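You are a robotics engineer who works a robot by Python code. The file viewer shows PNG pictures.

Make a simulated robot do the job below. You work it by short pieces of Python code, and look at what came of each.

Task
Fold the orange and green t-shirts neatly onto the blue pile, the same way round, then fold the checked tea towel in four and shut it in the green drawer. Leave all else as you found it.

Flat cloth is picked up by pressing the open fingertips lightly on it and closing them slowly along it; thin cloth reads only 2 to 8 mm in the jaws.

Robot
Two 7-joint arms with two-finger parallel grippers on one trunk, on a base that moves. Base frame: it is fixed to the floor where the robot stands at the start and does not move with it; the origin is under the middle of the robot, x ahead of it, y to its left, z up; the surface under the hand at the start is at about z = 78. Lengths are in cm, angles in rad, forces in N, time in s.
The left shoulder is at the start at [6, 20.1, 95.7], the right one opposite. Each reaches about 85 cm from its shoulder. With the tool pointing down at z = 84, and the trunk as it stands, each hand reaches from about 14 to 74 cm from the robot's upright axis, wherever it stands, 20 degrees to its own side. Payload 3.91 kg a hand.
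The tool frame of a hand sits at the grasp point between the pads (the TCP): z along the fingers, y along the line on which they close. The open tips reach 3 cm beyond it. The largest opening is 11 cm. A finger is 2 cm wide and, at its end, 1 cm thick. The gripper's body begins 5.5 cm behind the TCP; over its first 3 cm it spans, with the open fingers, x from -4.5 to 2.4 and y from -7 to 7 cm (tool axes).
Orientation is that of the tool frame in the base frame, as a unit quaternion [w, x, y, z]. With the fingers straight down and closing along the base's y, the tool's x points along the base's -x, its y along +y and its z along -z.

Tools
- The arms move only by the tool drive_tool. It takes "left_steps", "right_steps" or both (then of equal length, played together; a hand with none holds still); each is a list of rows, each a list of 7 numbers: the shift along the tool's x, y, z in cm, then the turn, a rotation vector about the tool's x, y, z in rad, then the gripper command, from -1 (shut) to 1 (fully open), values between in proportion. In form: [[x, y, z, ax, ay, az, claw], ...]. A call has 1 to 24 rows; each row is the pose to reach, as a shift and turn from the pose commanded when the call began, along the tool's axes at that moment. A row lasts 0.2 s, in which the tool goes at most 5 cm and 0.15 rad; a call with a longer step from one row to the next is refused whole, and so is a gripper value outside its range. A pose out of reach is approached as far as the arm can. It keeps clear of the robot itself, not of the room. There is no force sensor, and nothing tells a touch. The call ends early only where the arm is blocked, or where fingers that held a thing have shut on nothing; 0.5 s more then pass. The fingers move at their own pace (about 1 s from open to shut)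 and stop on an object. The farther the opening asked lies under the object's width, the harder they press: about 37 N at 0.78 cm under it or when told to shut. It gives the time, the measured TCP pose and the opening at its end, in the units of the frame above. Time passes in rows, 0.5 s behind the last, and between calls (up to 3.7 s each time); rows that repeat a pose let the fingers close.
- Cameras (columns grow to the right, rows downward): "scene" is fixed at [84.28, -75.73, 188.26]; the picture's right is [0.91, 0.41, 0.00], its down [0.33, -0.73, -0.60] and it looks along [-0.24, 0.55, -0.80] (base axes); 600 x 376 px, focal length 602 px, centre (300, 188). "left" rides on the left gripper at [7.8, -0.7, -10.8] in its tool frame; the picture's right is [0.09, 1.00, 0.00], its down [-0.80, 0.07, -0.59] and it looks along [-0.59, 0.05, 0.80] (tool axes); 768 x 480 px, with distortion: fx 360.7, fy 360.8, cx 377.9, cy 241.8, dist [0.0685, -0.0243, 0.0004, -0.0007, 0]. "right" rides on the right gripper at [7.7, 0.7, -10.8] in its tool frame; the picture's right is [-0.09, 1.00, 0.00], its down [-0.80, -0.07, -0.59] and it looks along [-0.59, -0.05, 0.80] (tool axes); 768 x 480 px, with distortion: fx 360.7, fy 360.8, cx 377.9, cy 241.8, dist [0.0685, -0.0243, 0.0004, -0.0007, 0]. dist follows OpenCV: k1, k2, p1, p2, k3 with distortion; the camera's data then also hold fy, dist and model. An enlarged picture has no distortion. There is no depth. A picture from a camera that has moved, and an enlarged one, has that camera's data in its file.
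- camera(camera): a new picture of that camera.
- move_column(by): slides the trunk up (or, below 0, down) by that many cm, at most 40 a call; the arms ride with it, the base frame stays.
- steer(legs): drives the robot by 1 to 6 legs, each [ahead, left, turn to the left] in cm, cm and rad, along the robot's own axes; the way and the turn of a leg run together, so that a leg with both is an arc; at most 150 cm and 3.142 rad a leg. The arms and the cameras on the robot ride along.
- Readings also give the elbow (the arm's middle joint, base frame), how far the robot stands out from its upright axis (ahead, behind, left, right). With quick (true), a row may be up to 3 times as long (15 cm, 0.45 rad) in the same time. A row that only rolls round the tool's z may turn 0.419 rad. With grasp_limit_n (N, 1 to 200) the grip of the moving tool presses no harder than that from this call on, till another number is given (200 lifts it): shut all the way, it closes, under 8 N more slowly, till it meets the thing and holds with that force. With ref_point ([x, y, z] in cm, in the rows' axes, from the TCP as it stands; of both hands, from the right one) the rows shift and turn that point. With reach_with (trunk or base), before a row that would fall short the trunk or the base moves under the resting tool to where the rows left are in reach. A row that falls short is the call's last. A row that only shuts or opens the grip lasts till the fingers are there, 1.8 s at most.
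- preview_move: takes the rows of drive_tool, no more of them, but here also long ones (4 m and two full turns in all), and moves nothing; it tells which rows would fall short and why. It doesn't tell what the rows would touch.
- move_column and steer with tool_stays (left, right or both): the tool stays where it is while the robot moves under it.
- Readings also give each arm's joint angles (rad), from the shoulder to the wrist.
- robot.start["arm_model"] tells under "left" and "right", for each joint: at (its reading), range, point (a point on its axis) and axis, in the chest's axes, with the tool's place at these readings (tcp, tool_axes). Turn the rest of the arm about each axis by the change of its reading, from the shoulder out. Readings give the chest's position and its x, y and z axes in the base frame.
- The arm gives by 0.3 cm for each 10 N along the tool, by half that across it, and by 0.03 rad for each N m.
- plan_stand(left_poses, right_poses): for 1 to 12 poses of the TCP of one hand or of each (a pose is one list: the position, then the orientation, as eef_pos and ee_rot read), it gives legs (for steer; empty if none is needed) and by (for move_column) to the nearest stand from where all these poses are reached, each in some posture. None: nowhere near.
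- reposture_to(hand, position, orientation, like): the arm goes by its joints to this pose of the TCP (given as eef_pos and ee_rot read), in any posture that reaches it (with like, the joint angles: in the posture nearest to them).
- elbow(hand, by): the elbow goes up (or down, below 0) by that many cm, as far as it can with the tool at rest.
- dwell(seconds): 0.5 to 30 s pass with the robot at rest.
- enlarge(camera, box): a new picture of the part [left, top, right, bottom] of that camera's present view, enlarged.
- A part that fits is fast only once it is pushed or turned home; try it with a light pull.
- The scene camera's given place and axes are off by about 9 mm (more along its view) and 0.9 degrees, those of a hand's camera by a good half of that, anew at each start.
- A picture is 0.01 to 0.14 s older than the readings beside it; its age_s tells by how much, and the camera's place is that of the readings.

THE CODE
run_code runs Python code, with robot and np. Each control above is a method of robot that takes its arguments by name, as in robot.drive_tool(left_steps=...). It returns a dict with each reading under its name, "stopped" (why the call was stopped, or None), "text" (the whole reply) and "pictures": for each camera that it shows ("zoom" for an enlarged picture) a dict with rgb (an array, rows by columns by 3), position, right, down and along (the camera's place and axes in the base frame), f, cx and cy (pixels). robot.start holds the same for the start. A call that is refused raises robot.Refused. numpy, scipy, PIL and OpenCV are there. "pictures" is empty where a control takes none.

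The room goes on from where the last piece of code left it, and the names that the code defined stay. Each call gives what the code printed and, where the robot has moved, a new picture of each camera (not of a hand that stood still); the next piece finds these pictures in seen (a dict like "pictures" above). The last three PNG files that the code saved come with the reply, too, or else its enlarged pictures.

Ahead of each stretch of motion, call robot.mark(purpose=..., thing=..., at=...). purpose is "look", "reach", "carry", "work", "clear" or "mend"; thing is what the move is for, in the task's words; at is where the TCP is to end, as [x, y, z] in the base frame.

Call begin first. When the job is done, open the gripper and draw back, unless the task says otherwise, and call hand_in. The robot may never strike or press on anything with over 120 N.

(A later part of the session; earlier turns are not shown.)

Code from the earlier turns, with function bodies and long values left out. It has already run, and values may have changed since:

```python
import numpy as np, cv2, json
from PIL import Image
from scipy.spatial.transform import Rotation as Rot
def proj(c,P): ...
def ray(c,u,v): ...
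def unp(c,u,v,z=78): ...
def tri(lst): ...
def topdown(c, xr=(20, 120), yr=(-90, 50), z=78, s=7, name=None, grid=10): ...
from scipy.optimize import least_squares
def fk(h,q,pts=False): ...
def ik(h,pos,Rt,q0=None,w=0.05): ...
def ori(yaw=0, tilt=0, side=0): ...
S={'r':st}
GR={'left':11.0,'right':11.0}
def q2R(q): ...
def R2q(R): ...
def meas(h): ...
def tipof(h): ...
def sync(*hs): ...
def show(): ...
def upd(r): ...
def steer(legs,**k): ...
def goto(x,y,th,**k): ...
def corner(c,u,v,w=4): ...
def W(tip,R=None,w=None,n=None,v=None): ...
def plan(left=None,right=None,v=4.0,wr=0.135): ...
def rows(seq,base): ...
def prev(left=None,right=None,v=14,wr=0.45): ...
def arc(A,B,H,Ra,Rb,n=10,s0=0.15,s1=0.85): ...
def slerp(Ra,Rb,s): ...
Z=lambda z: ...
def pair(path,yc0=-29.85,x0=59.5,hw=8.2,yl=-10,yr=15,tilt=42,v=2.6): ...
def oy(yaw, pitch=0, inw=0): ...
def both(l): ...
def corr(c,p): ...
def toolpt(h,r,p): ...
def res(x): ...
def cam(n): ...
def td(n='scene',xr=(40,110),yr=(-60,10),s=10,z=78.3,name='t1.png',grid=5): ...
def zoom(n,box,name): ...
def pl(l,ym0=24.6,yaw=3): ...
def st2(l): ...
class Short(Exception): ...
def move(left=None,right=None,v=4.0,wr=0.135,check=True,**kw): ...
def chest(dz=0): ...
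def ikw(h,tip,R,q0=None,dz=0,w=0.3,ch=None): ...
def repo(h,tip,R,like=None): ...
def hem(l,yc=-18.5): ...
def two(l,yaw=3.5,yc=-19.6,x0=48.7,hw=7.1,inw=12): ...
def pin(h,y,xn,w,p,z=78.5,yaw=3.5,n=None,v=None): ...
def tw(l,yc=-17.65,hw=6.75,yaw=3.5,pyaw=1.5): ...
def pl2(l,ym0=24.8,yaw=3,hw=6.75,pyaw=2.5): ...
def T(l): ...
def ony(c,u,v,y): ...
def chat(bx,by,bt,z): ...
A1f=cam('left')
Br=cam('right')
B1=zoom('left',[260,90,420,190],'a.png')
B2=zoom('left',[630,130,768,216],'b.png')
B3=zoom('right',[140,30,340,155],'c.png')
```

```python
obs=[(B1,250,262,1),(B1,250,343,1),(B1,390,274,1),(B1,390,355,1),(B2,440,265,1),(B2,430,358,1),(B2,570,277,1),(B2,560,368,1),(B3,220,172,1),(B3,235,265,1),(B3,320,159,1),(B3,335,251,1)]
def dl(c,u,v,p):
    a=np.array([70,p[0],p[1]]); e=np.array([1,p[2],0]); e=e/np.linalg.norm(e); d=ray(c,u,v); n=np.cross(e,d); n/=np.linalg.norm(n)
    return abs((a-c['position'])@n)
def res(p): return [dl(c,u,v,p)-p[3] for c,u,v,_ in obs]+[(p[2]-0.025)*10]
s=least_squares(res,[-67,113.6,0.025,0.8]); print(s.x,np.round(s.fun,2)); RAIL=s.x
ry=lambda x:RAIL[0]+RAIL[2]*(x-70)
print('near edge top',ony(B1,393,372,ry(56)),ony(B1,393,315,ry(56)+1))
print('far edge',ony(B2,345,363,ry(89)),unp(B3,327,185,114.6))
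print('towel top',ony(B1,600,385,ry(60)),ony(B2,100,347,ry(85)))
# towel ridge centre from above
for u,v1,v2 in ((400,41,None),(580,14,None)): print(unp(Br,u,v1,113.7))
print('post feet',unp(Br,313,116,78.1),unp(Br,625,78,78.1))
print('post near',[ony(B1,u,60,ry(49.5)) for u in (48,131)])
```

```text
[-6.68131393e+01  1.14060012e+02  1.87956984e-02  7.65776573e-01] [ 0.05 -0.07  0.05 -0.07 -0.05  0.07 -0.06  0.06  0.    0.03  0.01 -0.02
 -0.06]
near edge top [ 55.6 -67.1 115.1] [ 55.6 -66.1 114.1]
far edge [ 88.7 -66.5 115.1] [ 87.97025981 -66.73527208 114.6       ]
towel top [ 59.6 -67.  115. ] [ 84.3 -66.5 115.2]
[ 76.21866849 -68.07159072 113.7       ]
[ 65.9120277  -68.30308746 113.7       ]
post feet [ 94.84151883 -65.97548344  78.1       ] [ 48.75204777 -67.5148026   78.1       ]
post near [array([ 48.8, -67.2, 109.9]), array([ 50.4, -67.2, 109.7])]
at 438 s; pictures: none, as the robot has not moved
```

```python
ry=lambda x:-66.95+0.024*(x-70); RZ=114.06
Ry=Rot.from_euler('z',1.4,degrees=True).as_matrix()
def railpose(h,x,a,rad,w,pitch=0,n=None,v=None):
    R=Ry@(oy(-90,pitch,a) if h=='left' else oy(90,pitch,-a))
    return W([x,ry(x)+rad*np.sin(np.radians(a)),RZ+rad*np.cos(np.radians(a))],R,w,n,v)
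robot.mark(purpose='reach',thing='checked tea towel',at=[57,-63.8,115.8])
move(left=[railpose('left',57.0,60,6,3.6),railpose('left',57.0,60,2.4,3.6,v=1.5)]); show()
C1=zoom('left',[280,90,480,215],'a.png')
C2=zoom('right',[608,0,768,100],'b.png')
```

```text
left 7 rows; err [ 0.05 -0.04 -0.01] [0.005 0.001 0.005] w 3.45
left tip [ 57.06 -65.22 115.24] z [ 0.02 -0.86 -0.5 ] w 3.45 q [-0.354, 0.934, 0.658, 1.496, 0.04, 0.354, -0.948] elb [46.6, -16.6, 136.4]
right tip [ 76.28 -59.7  123.  ] z [ 0.14 -0.34 -0.93] w 3.3 q [-0.045, 0.705, 0.475, 0.846, -1.014, 1.751, -1.257] elb [44.2, -62.9, 138.8]
base [15.49, -35.56, 0.029] chest [15.89, -35.62, 114.25] out [65.0, 29.0, 29.0, 36.0] t 440.0 stopped None
at 440 s; pictures: scene, left, a.png, b.png
```

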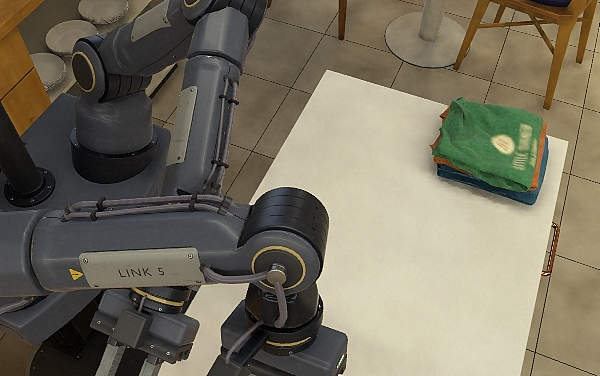

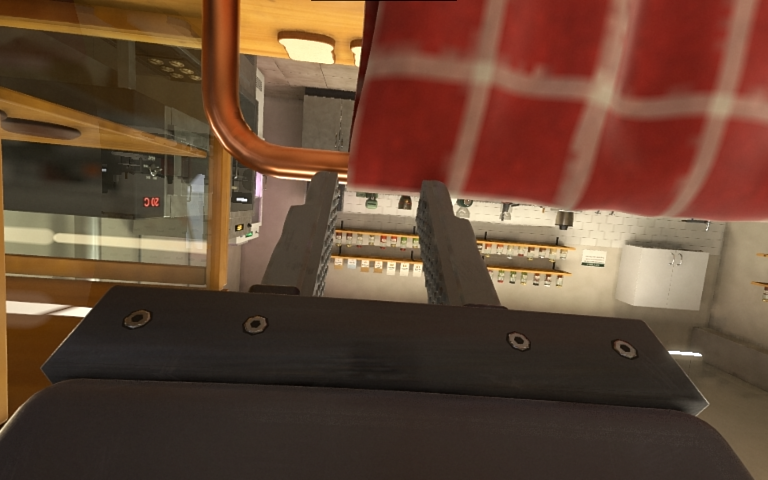

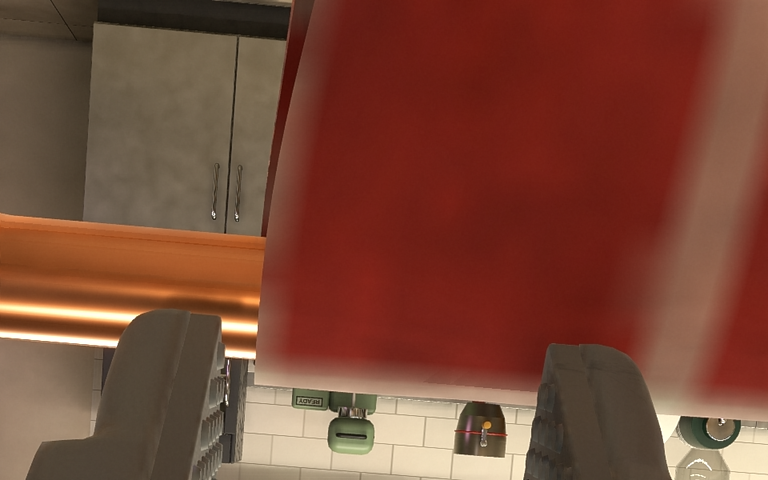

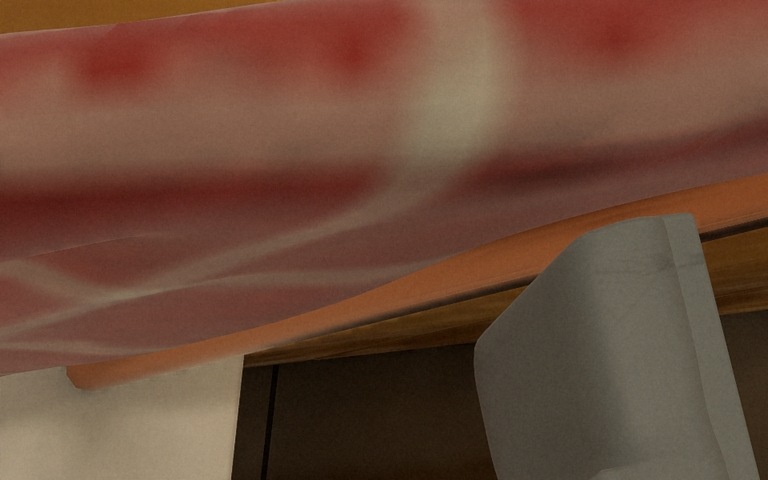

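```python
obs2=obs+[(C1,40,218,1),(C1,40,341,1),(C1,245,235,1),(C1,245,358,1)]
def res(p): return [dl(c,u,v,p)-p[3] for c,u,v,_ in obs2]+[(p[2]-0.025)*10]
s=least_squares(res,[-67,113.6,0.025,0.8]); print(s.x,np.round(s.fun,2))
print('edge',ony(C1,258,330,ry(56)+1),ony(C1,256,384,ry(56)))
print('finger tips in C1',ony(C1,220,317,-65.6),ony(C1,552,345,-65.6))
# right camera: towel centre line and left finger tip
for u,v in ((100,26),(100,200),(700,150)): print(unp(C2,u,v,114.1))
print('finger tip top corner by right cam',unp(C2,692,214,116.0))
p,R=meas('left'); print(p+3*R[:,2]-0.75*R[:,0]+1.72*R[:,1], p+3*R[:,2]-0.75*R[:,0]-1.72*R[:,1])
```

```text
[-6.67890846e+01  1.14042866e+02  1.74035878e-02  7.60172721e-01] [ 0.04 -0.05  0.03 -0.04 -0.06  0.09 -0.07  0.08  0.01  0.04  0.02 -0.02
  0.02 -0.06  0.02 -0.05 -0.08]
edge [ 55.5 -66.3 114.4] [ 55.5 -67.3 115.1]
finger tips in C1 [ 55.1 -65.6 114.4] [ 58.9 -65.6 114.4]
[ 63.72142628 -68.49408579 114.1       ]
[ 63.50722947 -66.66995706 114.1       ]
[ 57.42201668 -66.5946115  114.1       ]
finger tip top corner by right cam [ 58.58765865 -65.71440827 116.        ]
[ 58.79537546 -65.54770937 115.88484596] [ 55.35683466 -65.64788517 115.88626387]
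at 440 s; pictures: none, as the robot has not moved
```

```python
robot.mark(purpose='reach',thing='checked tea towel',at=[58.6,-64,115.9])
move(left=[railpose('left',57.0,60,0.62,3.6,n=3)])
Image.fromarray(cam('left')['rgb']).save('c.png')
xi=58.8
L=[railpose('left',xi-3.6*(1-k/9)/2,60,0.62,3.6*(1-k/9),n=1) for k in range(1,10)]+[railpose('left',xi,60,0.62,0,n=3)]
move(left=L); show()
C1=zoom('left',[280,90,480,215],'a.png')
C2=zoom('right',[608,0,768,100],'b.png')
```

```text
left 3 rows; err [0.02 0.01 0.07] [0.005 0.001 0.005] w 3.45
left 12 rows; err [0.01 0.07 0.14] [-0.002  0.001  0.001] w 0.27
left tip [ 58.81 -66.61 114.51] z [ 0.02 -0.87 -0.5 ] w 0.27 q [-0.372, 1.002, 0.651, 1.401, 0.028, 0.386, -0.962] elb [47.7, -18.1, 134.9]
right tip [ 76.26 -59.65 123.01] z [ 0.14 -0.34 -0.93] w 3.3 q [-0.045, 0.705, 0.475, 0.846, -1.014, 1.751, -1.257] elb [44.2, -62.9, 138.8]
base [15.49, -35.56, 0.029] chest [15.87, -35.58, 114.25] out [65.0, 29.0, 29.0, 36.0] t 443.8 stopped None
at 444 s; pictures: scene, left, c.png, a.png, b.png
```

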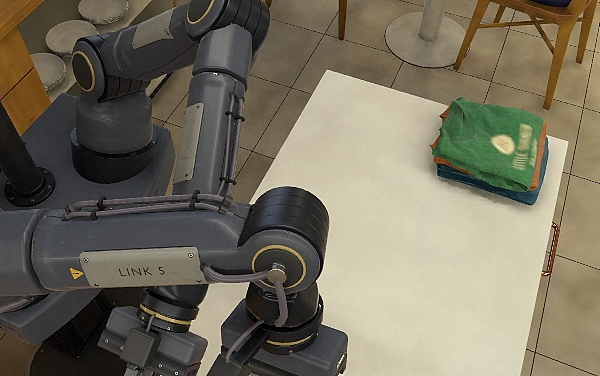

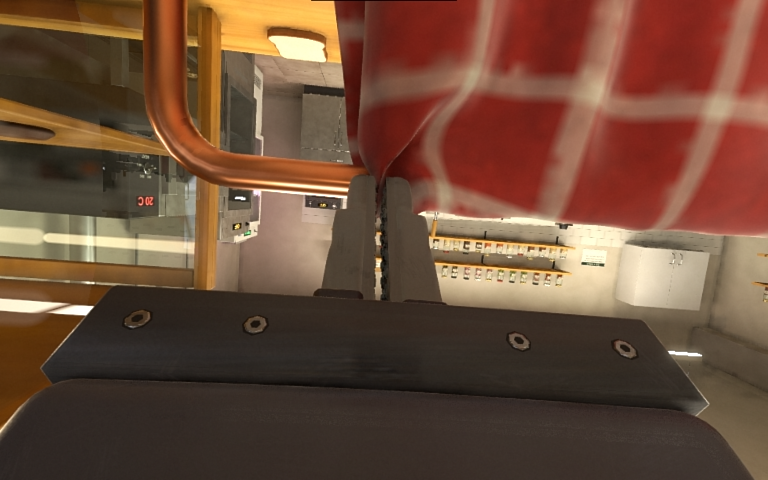

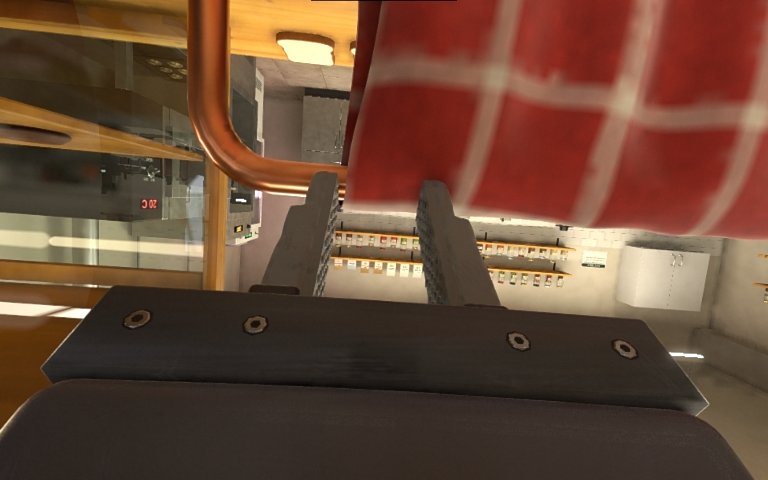

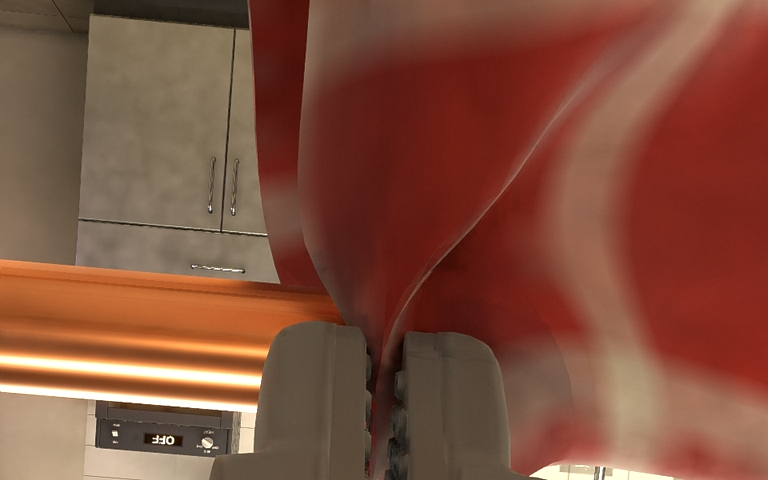

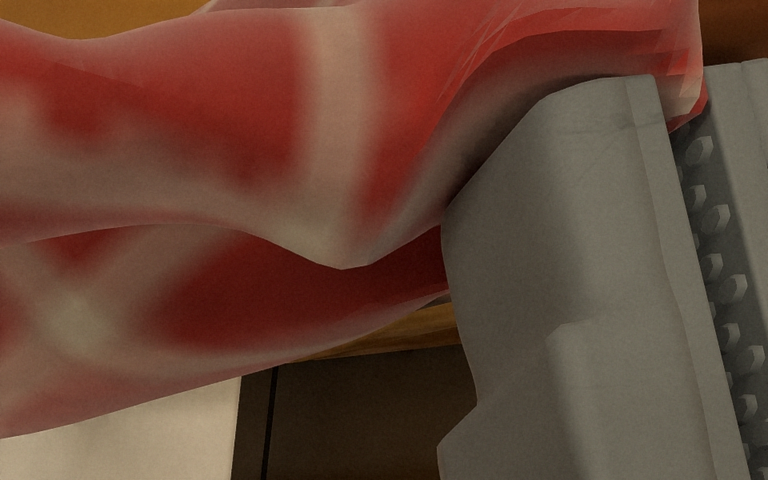

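```python
robot.mark(purpose='reach',thing='checked tea towel',at=[82,-63.5,122])
L=[railpose('left',57.8,62,1.5,0,n=2),railpose('left',52.3,72,1.7,0,v=1.2)]
Rr=[None,railpose('right',81.5,20,5.0,3.6,pitch=4)]
prev(left=L,right=Rr)
move(left=L,right=Rr); show()
C2=zoom('right',[250,100,510,262],'b.png')
```

```text
every row is in reach
left 7 rows; err [ 0.04 -0.04  0.04] [ 0.001  0.    -0.   ] w 0.27
right 7 rows; err [-0.03 -0.02 -0.04] [-0.002  0.004 -0.004] w 3.6
left tip [ 52.34 -65.8  114.62] z [ 0.02 -0.95 -0.31] w 0.27 q [-0.173, 1.063, 0.908, 1.733, 0.017, 0.019, -1.086] elb [50.2, -13.7, 131.5]
right tip [ 81.45 -64.99 118.72] z [ 0.07 -0.34 -0.94] w 3.6 q [-0.016, 0.941, 0.414, 0.464, -1.056, 1.787, -1.52] elb [49.6, -61.2, 133.1]
base [15.49, -35.56, 0.029] chest [15.91, -35.62, 114.25] out [70.0, 29.0, 29.0, 35.0] t 446.3 stopped None
at 446 s; pictures: scene, right, left, b.png
```

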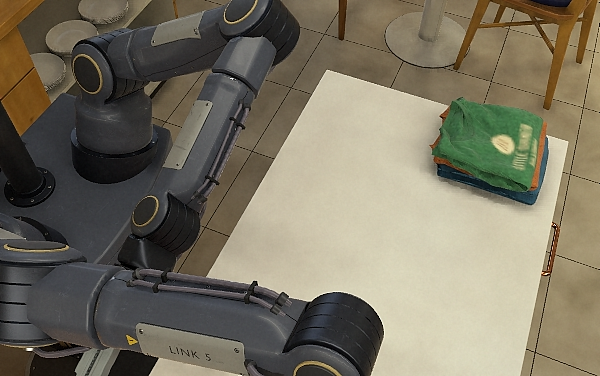

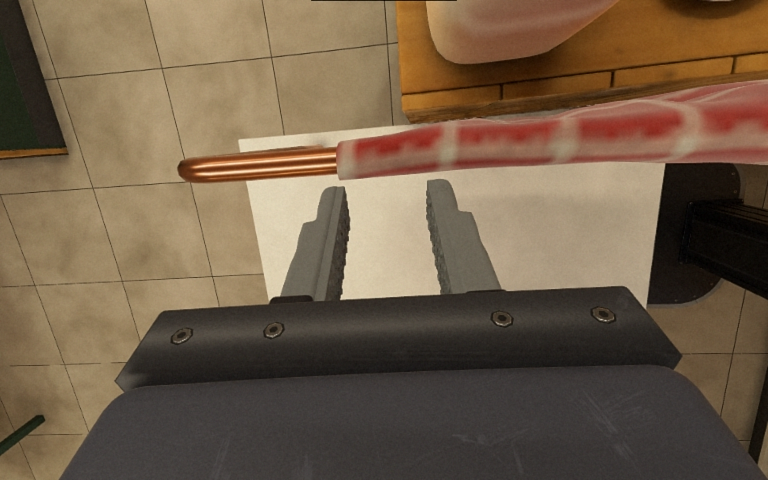

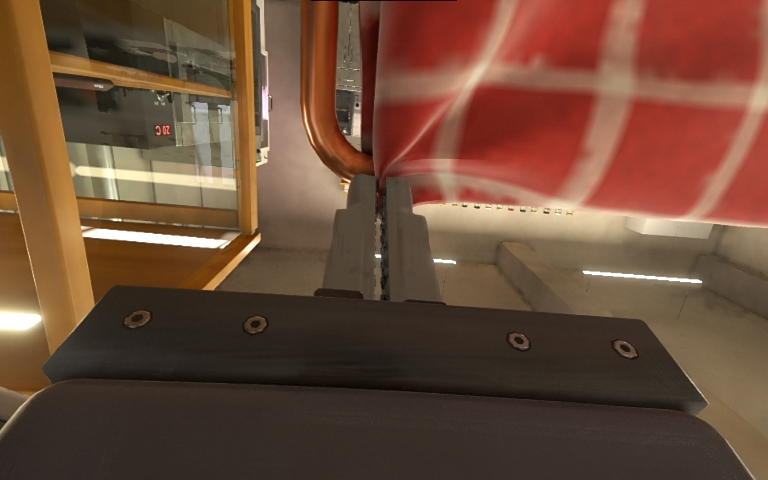

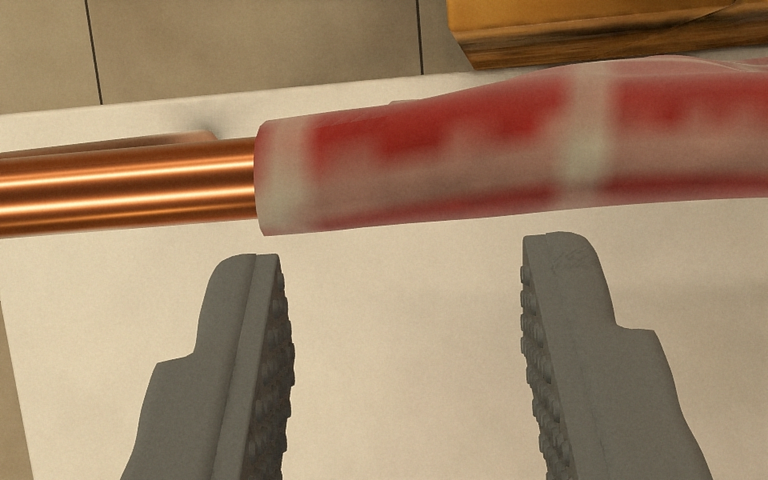

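```python
print('edge',unp(C2,254,175,115.1),'rail',unp(C2,240,139,114.06),unp(C2,245,221,114.06),ry(84.5))
xe=unp(C2,254,175,115.1)[0]
for p in (2,3,4,5):
    print(p); prev(right=[railpose('right',xe+0.35-1.9,20,0.6,3.8,pitch=p)])
```

```text
edge [ 84.3217399 -66.8693409 115.1      ] rail [ 84.75585018 -67.50182313 114.06      ] [ 84.80088715 -65.92313927 114.06      ] -66.602
2
every row is in reach
3
every row is in reach
4
every row is in reach
5
every row is in reach
at 447 s; pictures: scene
```

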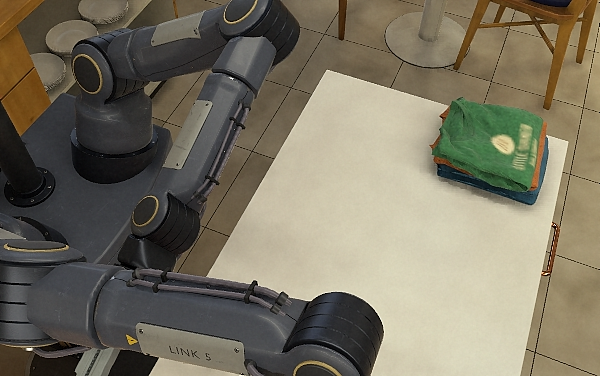

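```python
ry=lambda x:-67.0+0.024*(x-70)
robot.mark(purpose='reach',thing='checked tea towel',at=[81,-65.5,117.4])
xi=80.9;w0=3.8
move(right=[railpose('right',xi+w0/2,20,2.0,w0,pitch=2,n=2),railpose('right',xi+w0/2,20,0.5,w0,pitch=2,n=3)])
Image.fromarray(cam('right')['rgb']).save('c.png')
Rr=[railpose('right',xi+w0*(1-k/10)/2,20,0.5,w0*(1-k/10),pitch=2,n=1) for k in range(1,11)]+[railpose('right',xi,20,0.5,0,pitch=2,n=3)]
move(right=Rr); show()
C2=zoom('right',[280,110,480,235],'b.png')
```

```text
right 5 rows; err [-0.05  0.07  0.28] [0.003 0.004 0.003] w 3.87
right 13 rows; err [-0.06  0.11  0.19] [-0.001  0.002  0.   ] w 0.0
left tip [ 52.34 -65.76 114.63] z [ 0.02 -0.95 -0.31] w 0.27 q [-0.173, 1.063, 0.908, 1.733, 0.017, 0.021, -1.086] elb [50.2, -13.7, 131.5]
right tip [ 80.84 -66.46 114.72] z [ 0.04 -0.34 -0.94] w 0.0 q [0.063, 0.915, 0.41, 0.625, -1.025, 1.705, -1.47] elb [49.1, -63.5, 133.1]
base [15.49, -35.56, 0.029] chest [15.89, -35.58, 114.25] out [70.0, 29.0, 29.0, 37.0] t 450.9 stopped None
at 451 s; pictures: scene, right, c.png, b.png
```

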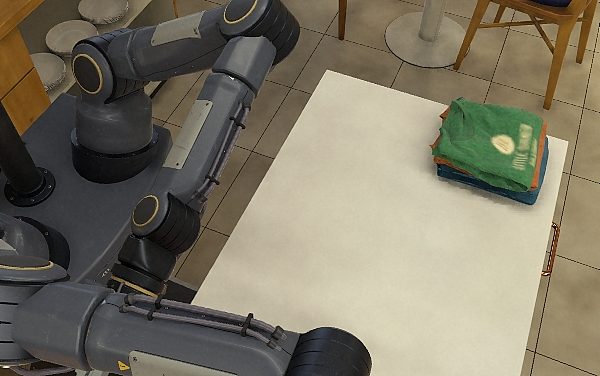

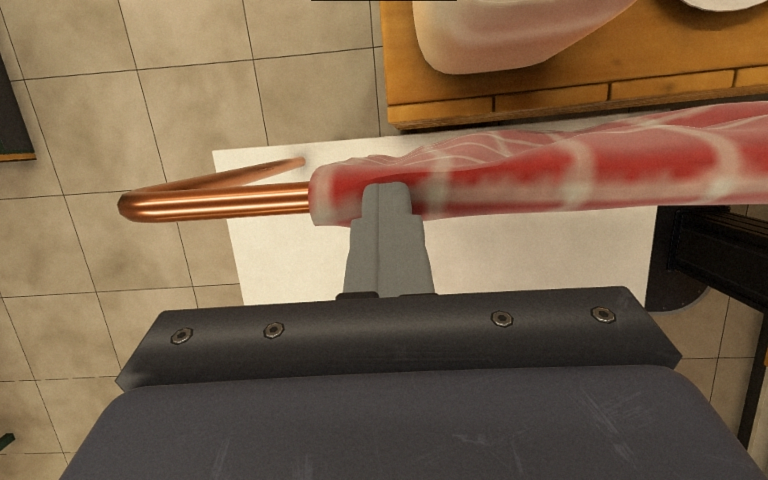

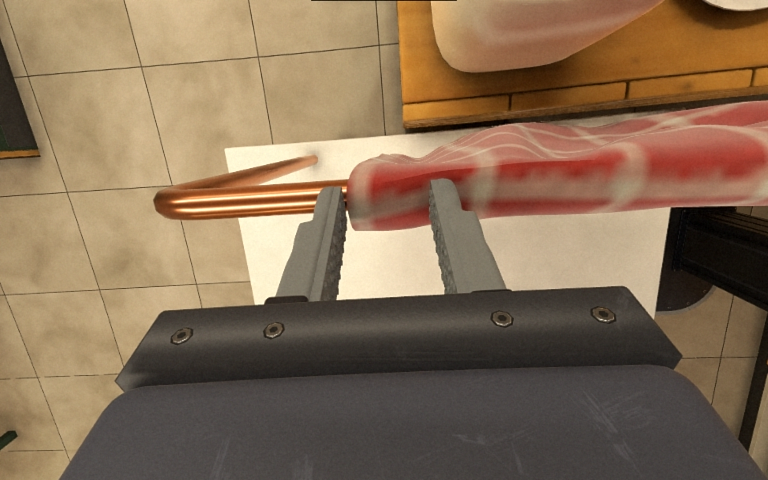

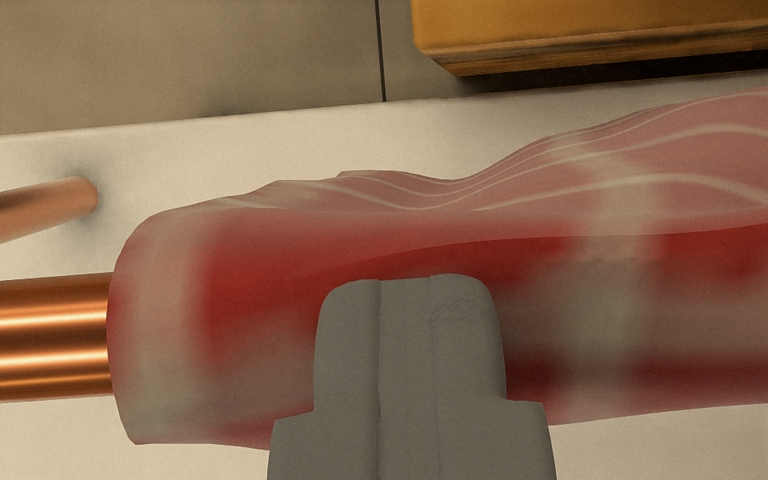

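```python
robot.mark(purpose='mend',thing='checked tea towel',at=[82,-66.7,115.7])
Rs=Ry@ori(0,15,0)
Rr=[railpose('right',81.3,18,3.6,1.5,pitch=4,n=2),W([82.6,ry(82.5),118.5],Rs,4.2),W([82.7,ry(82.5),116.3],Rs,4.2,n=2)]
prev(right=Rr+[W([83.0,ry(82.5),112.7],Rs,4.2,n=2)])
move(right=Rr,wr=0.145); show()
```

```text
every row is in reach
right 16 rows; err [-0.07 -0.14  0.  ] [ 0.003 -0.001  0.   ] w 4.2
left tip [ 52.35 -65.84 114.61] z [ 0.02 -0.95 -0.31] w 0.27 q [-0.173, 1.065, 0.908, 1.733, 0.017, 0.019, -1.086] elb [50.2, -13.7, 131.5]
right tip [ 82.63 -66.83 116.3 ] z [ 0.26  0.01 -0.97] w 4.2 q [0.248, 0.771, 0.485, 0.74, -0.691, 1.44, 0.031] elb [45.3, -68.7, 135.1]
base [15.49, -35.56, 0.029] chest [15.9, -35.66, 114.28] out [68.0, 29.0, 29.0, 42.0] t 454.5 stopped None
at 455 s; pictures: scene, right
```

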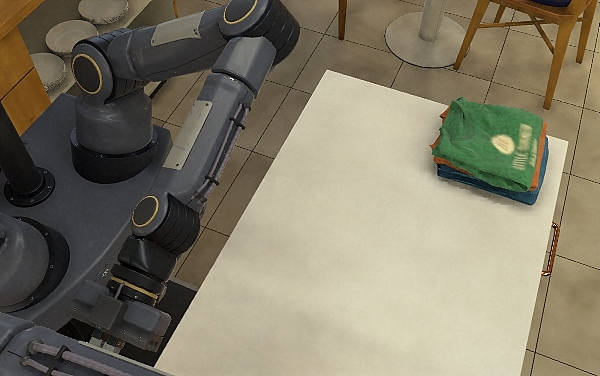

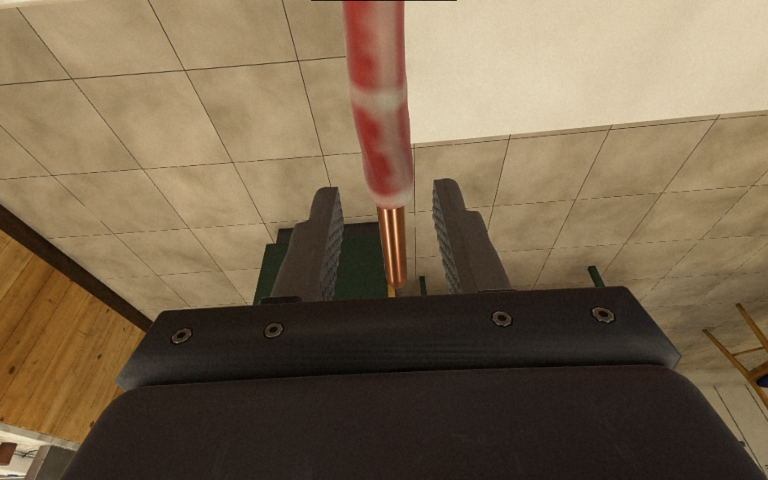

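```python
cr=cam('right'); print('edge',unp(cr,391,207,115.1))
robot.mark(purpose='reach',thing='checked tea towel',at=[81.5,-66.7,119])
y=ry(82.5)+0.05
move(right=[W([83.0,y,112.6],Rs,4.2,n=3)])
move(right=[W(None,None,0,n=1),W(None,None,0,n=7)],grasp_limit_n=5)
D1=zoom('right',[290,110,490,235],'a.png')
try: move(right=[W([82.7,y,114.0],Rs,0,n=4)])
except Short as e: print(e)
show()
D2=zoom('right',[290,110,490,235],'b.png')
```

```text
edge [ 84.22204676 -66.58312455 115.1       ]
right 3 rows; err [-0.06 -0.07 -0.05] [0.003 0.001 0.   ] w 4.2
right 8 rows; err [-0.11 -0.08 -0.02] [0.003 0.003 0.   ] w 1.92
right 4 rows; err [-0.05 -0.08 -0.01] [0.003 0.003 0.002] w 1.86
left tip [ 52.35 -65.84 114.61] z [ 0.02 -0.95 -0.31] w 0.27 q [-0.173, 1.061, 0.908, 1.733, 0.017, 0.021, -1.086] elb [50.1, -13.7, 131.4]
right tip [ 82.64 -66.72 113.99] z [ 0.26  0.01 -0.97] w 1.86 q [0.279, 0.777, 0.508, 0.806, -0.712, 1.386, 0.058] elb [45.3, -69.3, 134.6]
base [15.5, -35.56, 0.029] chest [15.92, -35.67, 114.2] out [68.0, 29.0, 29.0, 42.0] t 460.9 stopped None
at 461 s; pictures: scene, right, a.png, b.png
```

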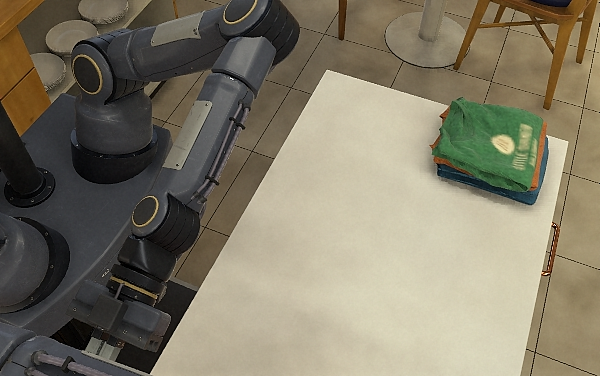

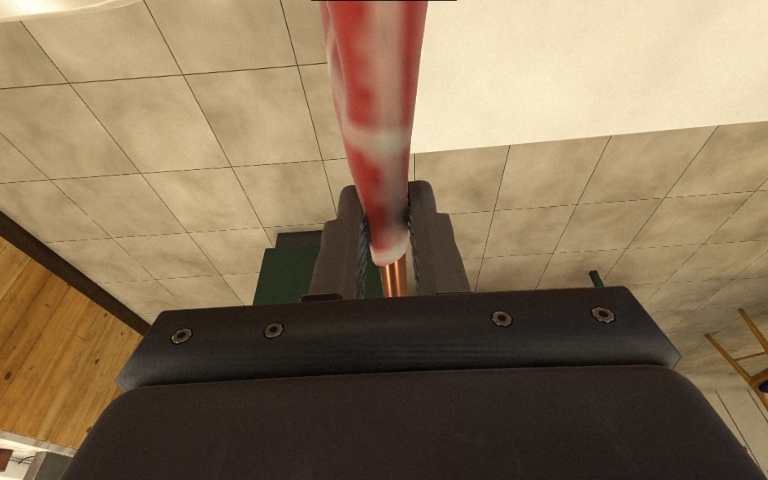

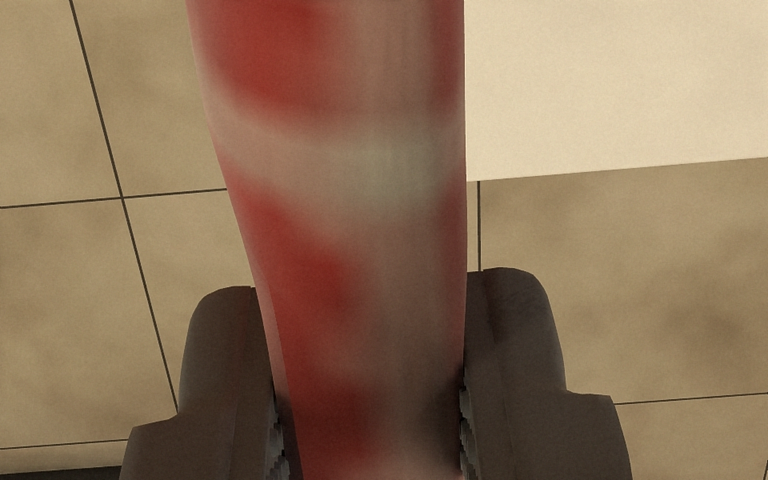

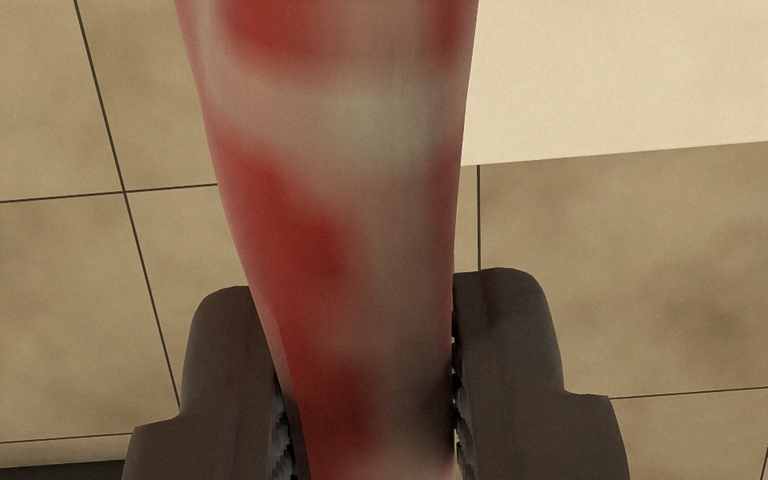

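```python
try: move(right=[W([82.45,y,115.0],Rs,0,n=6),W([82.4,y,115.25],Rs,0,n=6)])
except Short as e: print(e)
show()
D2=zoom('right',[290,140,490,265],'b.png')
```

```text
STOPPED stopped in row 11 (right hand): the held thing left the tool; the commanded pose is now the measured one
[]
left tip [ 52.35 -65.83 114.62] z [ 0.02 -0.95 -0.31] w 0.27 q [-0.175, 1.061, 0.908, 1.733, 0.017, 0.021, -1.086] elb [50.1, -13.7, 131.4]
right tip [ 82.34 -66.75 115.13] z [ 0.26  0.01 -0.97] w 0.0 q [0.276, 0.763, 0.51, 0.798, -0.703, 1.403, 0.051] elb [45.0, -69.3, 135.0]
base [15.49, -35.56, 0.029] chest [15.9, -35.65, 114.2] out [68.0, 29.0, 29.0, 42.0] t 463.4 stopped stopped in row 11 (right hand): the held thing left the tool; the commanded pose is now the measured one
ended early
left tip [ 52.35 -65.83 114.62] z [ 0.02 -0.95 -0.31] w 0.27 q [-0.175, 1.061, 0.908, 1.733, 0.017, 0.021, -1.086] elb [50.1, -13.7, 131.4]
right tip [ 82.34 -66.75 115.13] z [ 0.26  0.01 -0.97] w 0.0 q [0.276, 0.763, 0.51, 0.798, -0.703, 1.403, 0.051] elb [45.0, -69.3, 135.0]
base [15.49, -35.56, 0.029] chest [15.9, -35.65, 114.2] out [68.0, 29.0, 29.0, 42.0] t 463.4 stopped stopped in row 11 (right hand): the held thing left the tool; the commanded pose is now the measured one
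at 463 s; pictures: scene, right, b.png
```

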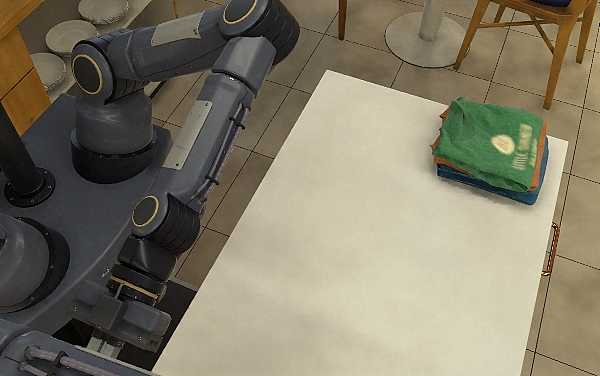

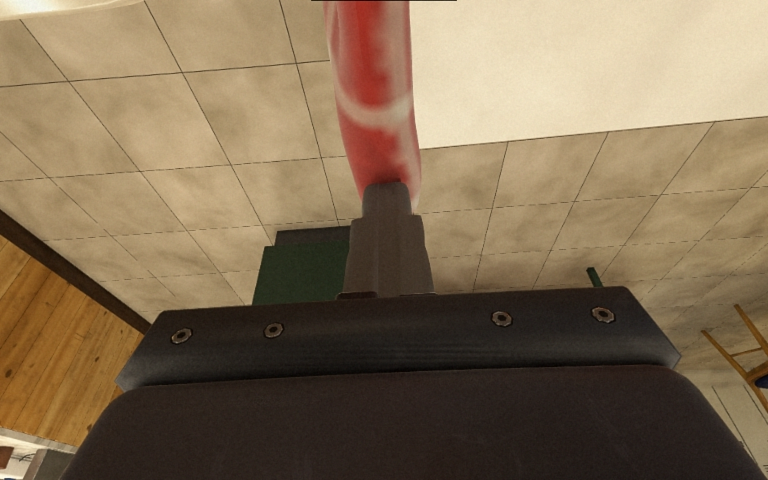

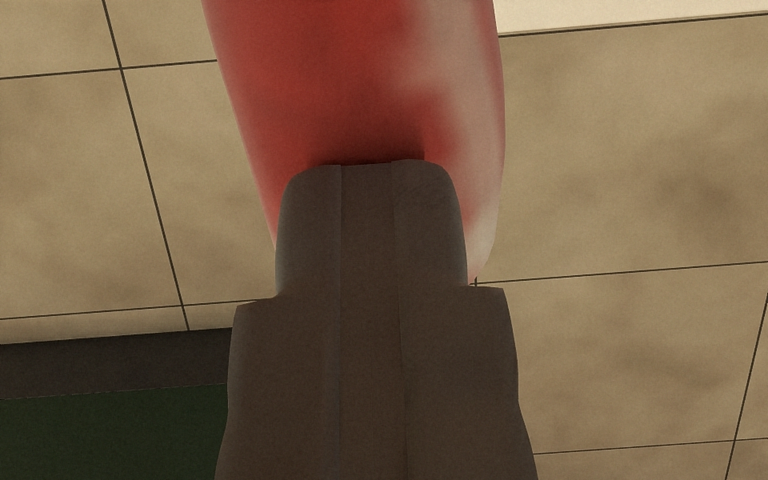

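```python
GR['right']=0
robot.mark(purpose='mend',thing='checked tea towel',at=[77,-66.8,121])
L=[None,W([52.3,-65.6,120],Ry@oy(-90,0,80),0,v=1.5),W([52.3,-65.5,125.5],Ry@oy(-90,0,88),0,v=1.5)]
Rr=[W([82.0,y,117.3],Rs,3.0,n=3),W([80,y-0.05,119],Rs,4.0),W([78.3,y-0.1,119.5],Rs,4.0)]
prev(left=L,right=Rr)
move(left=L,right=Rr,grasp_limit_n=200); show()
```

```text
every row is in reach
left 11 rows; err [ 0.03 -0.08  0.07] [0.001 0.002 0.002] w 0.27
right 11 rows; err [-0.03 -0.03  0.02] [0.005 0.001 0.   ] w 4.08
left tip [ 52.34 -65.58 125.56] z [ 0.03 -1.   -0.04] w 0.27 q [-0.044, 1.136, 1.201, 1.728, -0.042, -0.035, -1.11] elb [51.6, -10.8, 128.1]
right tip [ 78.26 -66.77 119.52] z [ 0.26  0.01 -0.97] w 4.08 q [0.297, 0.613, 0.52, 0.918, -0.656, 1.44, 0.07] elb [41.1, -69.89, 138.3]
base [15.49, -35.56, 0.029] chest [15.87, -35.65, 114.2] out [64.0, 29.0, 29.0, 43.0] t 466.1 stopped None
at 466 s; pictures: scene, right, left
```

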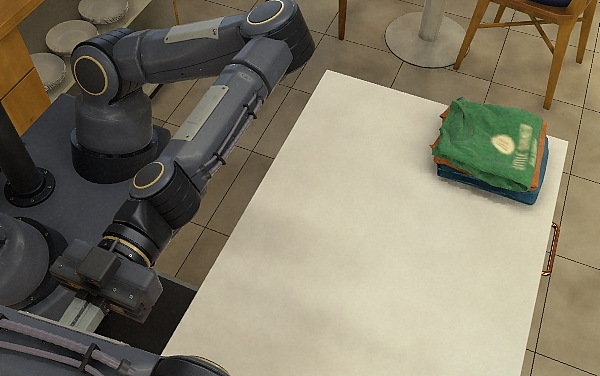

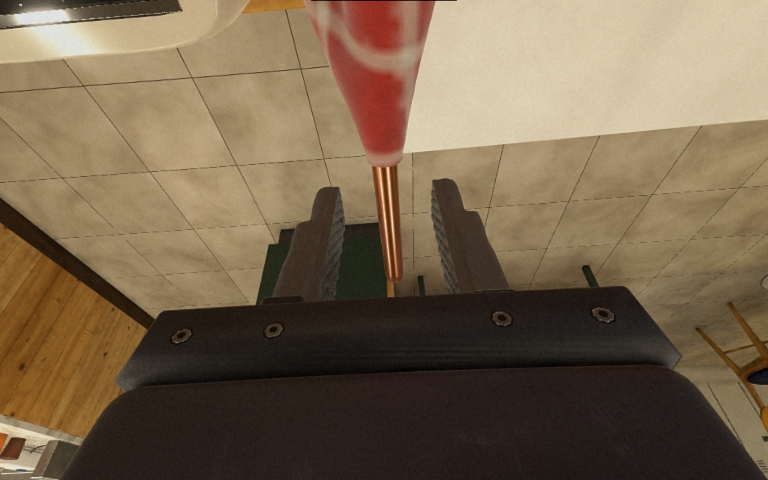

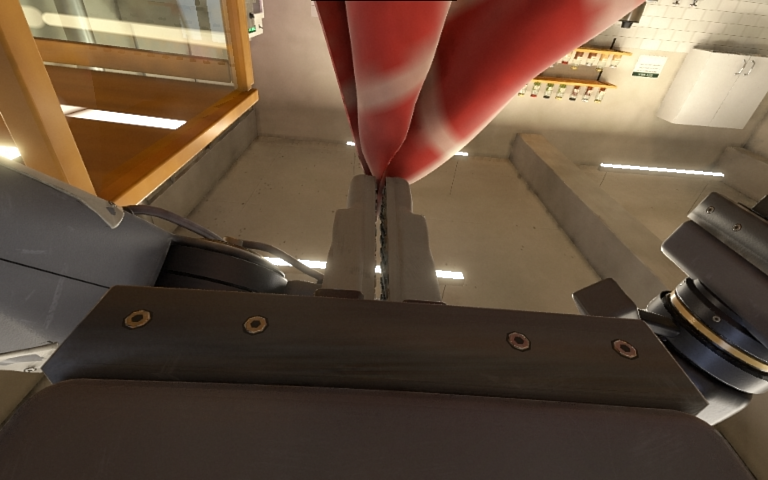

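```python
cl=cam('left'); cr=cam('right')
for u,v in ((415,179),(450,152),(500,110),(550,72),(600,35),(640,3)): print(ony(cl,u,v,-66.6))
print('far end',unp(cr,385,166,115.1), 'stripe',[np.round(unp(cr,385,68,z),1) for z in (115,116,117)])
```

```text
[ 53.9 -66.6 125.1]
[ 55.3 -66.6 123.7]
[ 56.9 -66.6 121.9]
[ 58.4 -66.6 120.4]
[ 59.8 -66.6 119.1]
[ 60.7 -66.6 118. ]
far end [ 79.78915927 -66.70023924 115.1       ] stripe [array([ 74.3, -66.5, 115. ]), array([ 73.8, -66.5, 116. ]), array([ 73.3, -66.5, 117. ])]
at 468 s; pictures: none, as the robot has not moved
```

```python
robot.mark(purpose='carry',thing='checked tea towel',at=[54,-12,137])
goto(15.0,-18.5,0.02); sync(); show()
```

```text
left tip [ 51.71 -48.62 125.49] z [ 0.02 -1.   -0.04] w 0.27 q [-0.044, 1.138, 1.203, 1.728, -0.042, -0.035, -1.11] elb [51.4, 6.3, 128.0]
right tip [ 77.66 -50.02 119.41] z [ 0.26  0.01 -0.97] w 4.08 q [0.297, 0.614, 0.518, 0.916, -0.656, 1.442, 0.068] elb [40.5, -52.6, 138.2]
base [15.21, -18.02, 0.016] chest [15.49, -18.38, 114.2] out [64.0, 29.0, 29.0, 43.0] t 469.5 stopped None
at 470 s; pictures: scene, right, left
```

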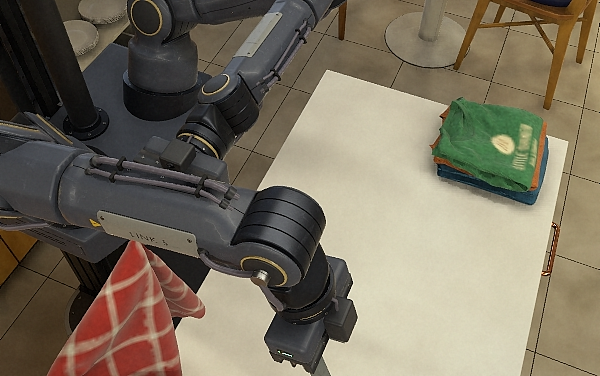

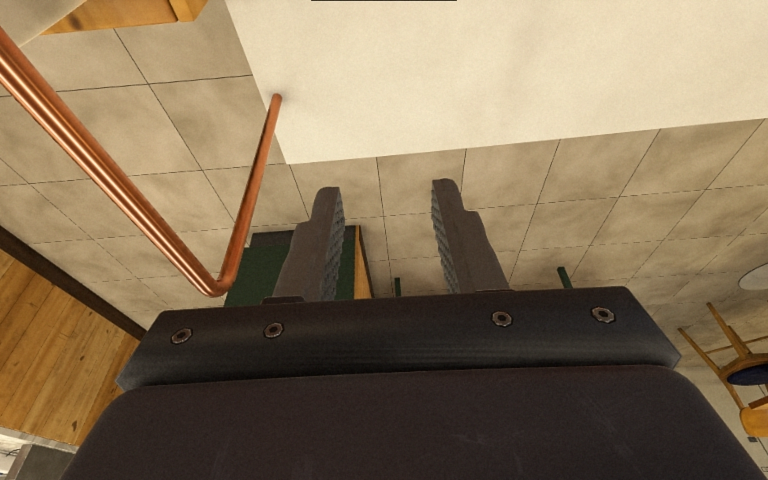

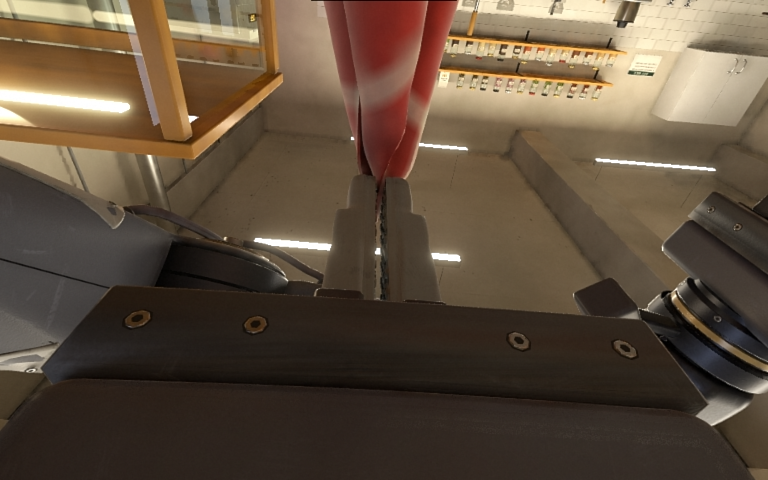

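```python
robot.mark(purpose='carry',thing='checked tea towel',at=[56,-12,136])
L=[W([53,-38,127],oy(-90,0,80),0,v=2.5),W([56,-15,133],oy(-90,0,60),0,v=2.5)]
prev(left=L)
move(left=L); show()
```

```text
every row is in reach
left 15 rows; err [-0.07  0.22 -0.03] [ 0.    -0.001  0.002] w 0.27
left tip [ 55.94 -14.78 132.97] z [ 0.   -0.87 -0.5 ] w 0.27 q [0.84, 0.52, 1.562, 1.552, 0.049, 1.159, -0.991] elb [31.7, 24.2, 137.5]
right tip [ 77.62 -49.7  119.47] z [ 0.26  0.01 -0.97] w 4.08 q [0.297, 0.614, 0.518, 0.918, -0.656, 1.44, 0.068] elb [40.5, -52.6, 138.2]
base [15.21, -17.98, 0.016] chest [15.45, -18.1, 114.2] out [64.0, 29.0, 50.0, 42.0] t 473.7 stopped None
at 474 s; pictures: scene, left
```

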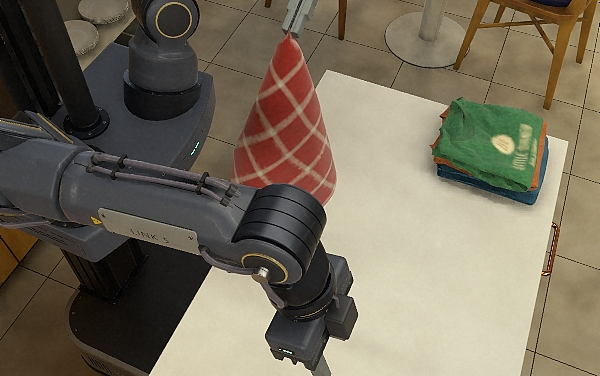

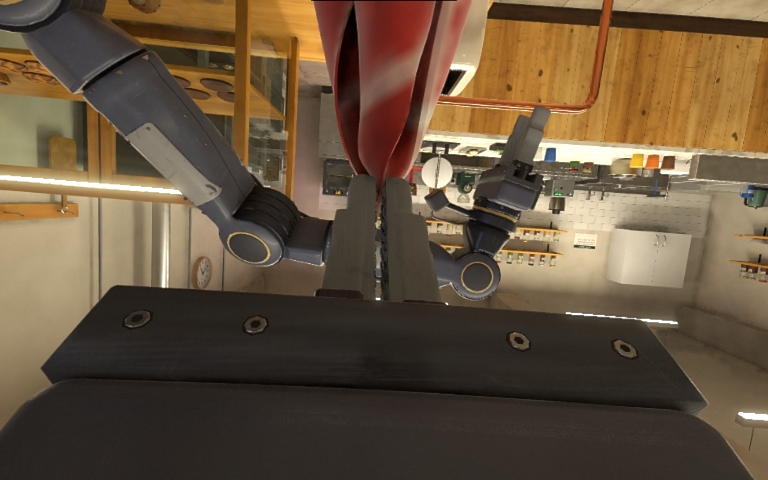

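```python
robot.mark(purpose='reach',thing='checked tea towel',at=[67.5,-33,104.5])
L=[W([55,-14,131],ori(-115,50),0),W([54,-14,128],ori(-145,40),0)]
Rr=[W([74,-42,112],ori(-25,-20),5.0),W([66,-31,103],ori(-55,-62),5.0)]
prev(left=L,right=Rr)
o=plan(L,Rr,4,0.135); print(len(o['left']))
```

```text
every row is in reach
13
at 474 s; pictures: scene
```

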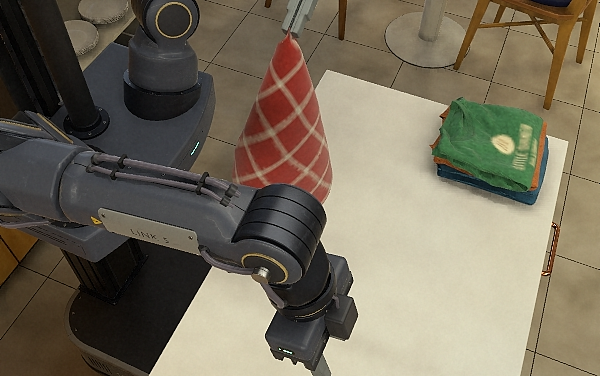

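```python
move(left=L,right=Rr,wr=0.12); show()
```

```text
left 15 rows; err [-0.07  0.1   0.02] [ 0.002 -0.002  0.005] w 0.27
right 15 rows; err [ 0.03  0.17 -0.05] [-0.003  0.001  0.002] w 4.86
left tip [ 53.94 -13.9  128.02] z [-0.52 -0.37 -0.77] w 0.27 q [0.19, 0.845, 1.333, 1.084, -0.309, 1.997, -1.426] elb [45.4, 14.8, 133.6]
right tip [ 66.02 -30.84 102.95] z [-0.51  0.72 -0.47] w 4.86 q [0.372, 1.059, 0.429, 1.011, 0.162, 1.723, 1.028] elb [49.3, -53.3, 126.1]
base [15.21, -17.98, 0.016] chest [15.52, -18.12, 114.2] out [68.0, 29.0, 40.0, 44.0] t 481.6 stopped None
at 482 s; pictures: scene, right, left
```

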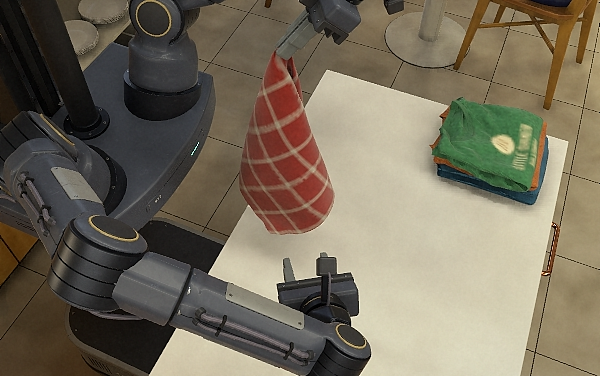

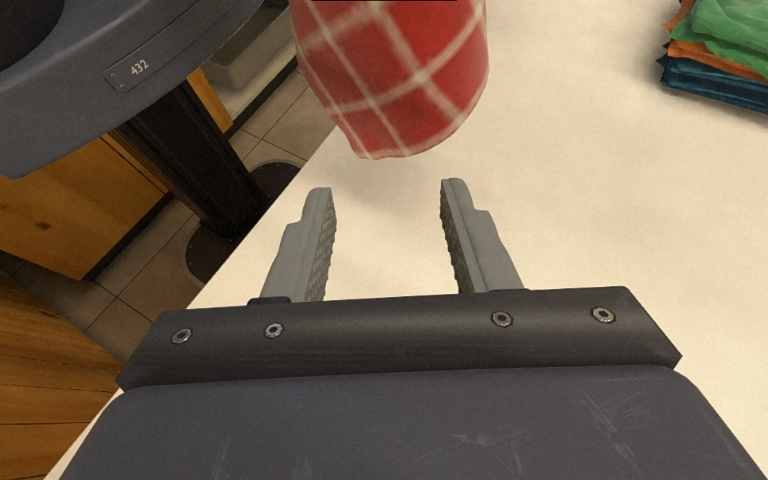

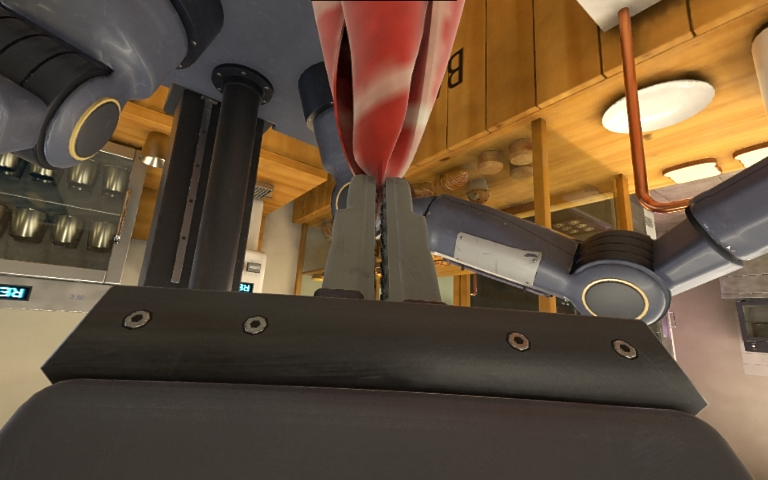

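```python
upd(robot.dwell(seconds=1.0))
E1=zoom('scene',[170,40,410,250],'a.png')
E2=zoom('right',[240,0,540,187],'b.png')
E3=zoom('scene',[225,150,355,240],'c.png')
```

```text
at 484 s; pictures: scene, a.png, b.png, c.png
```

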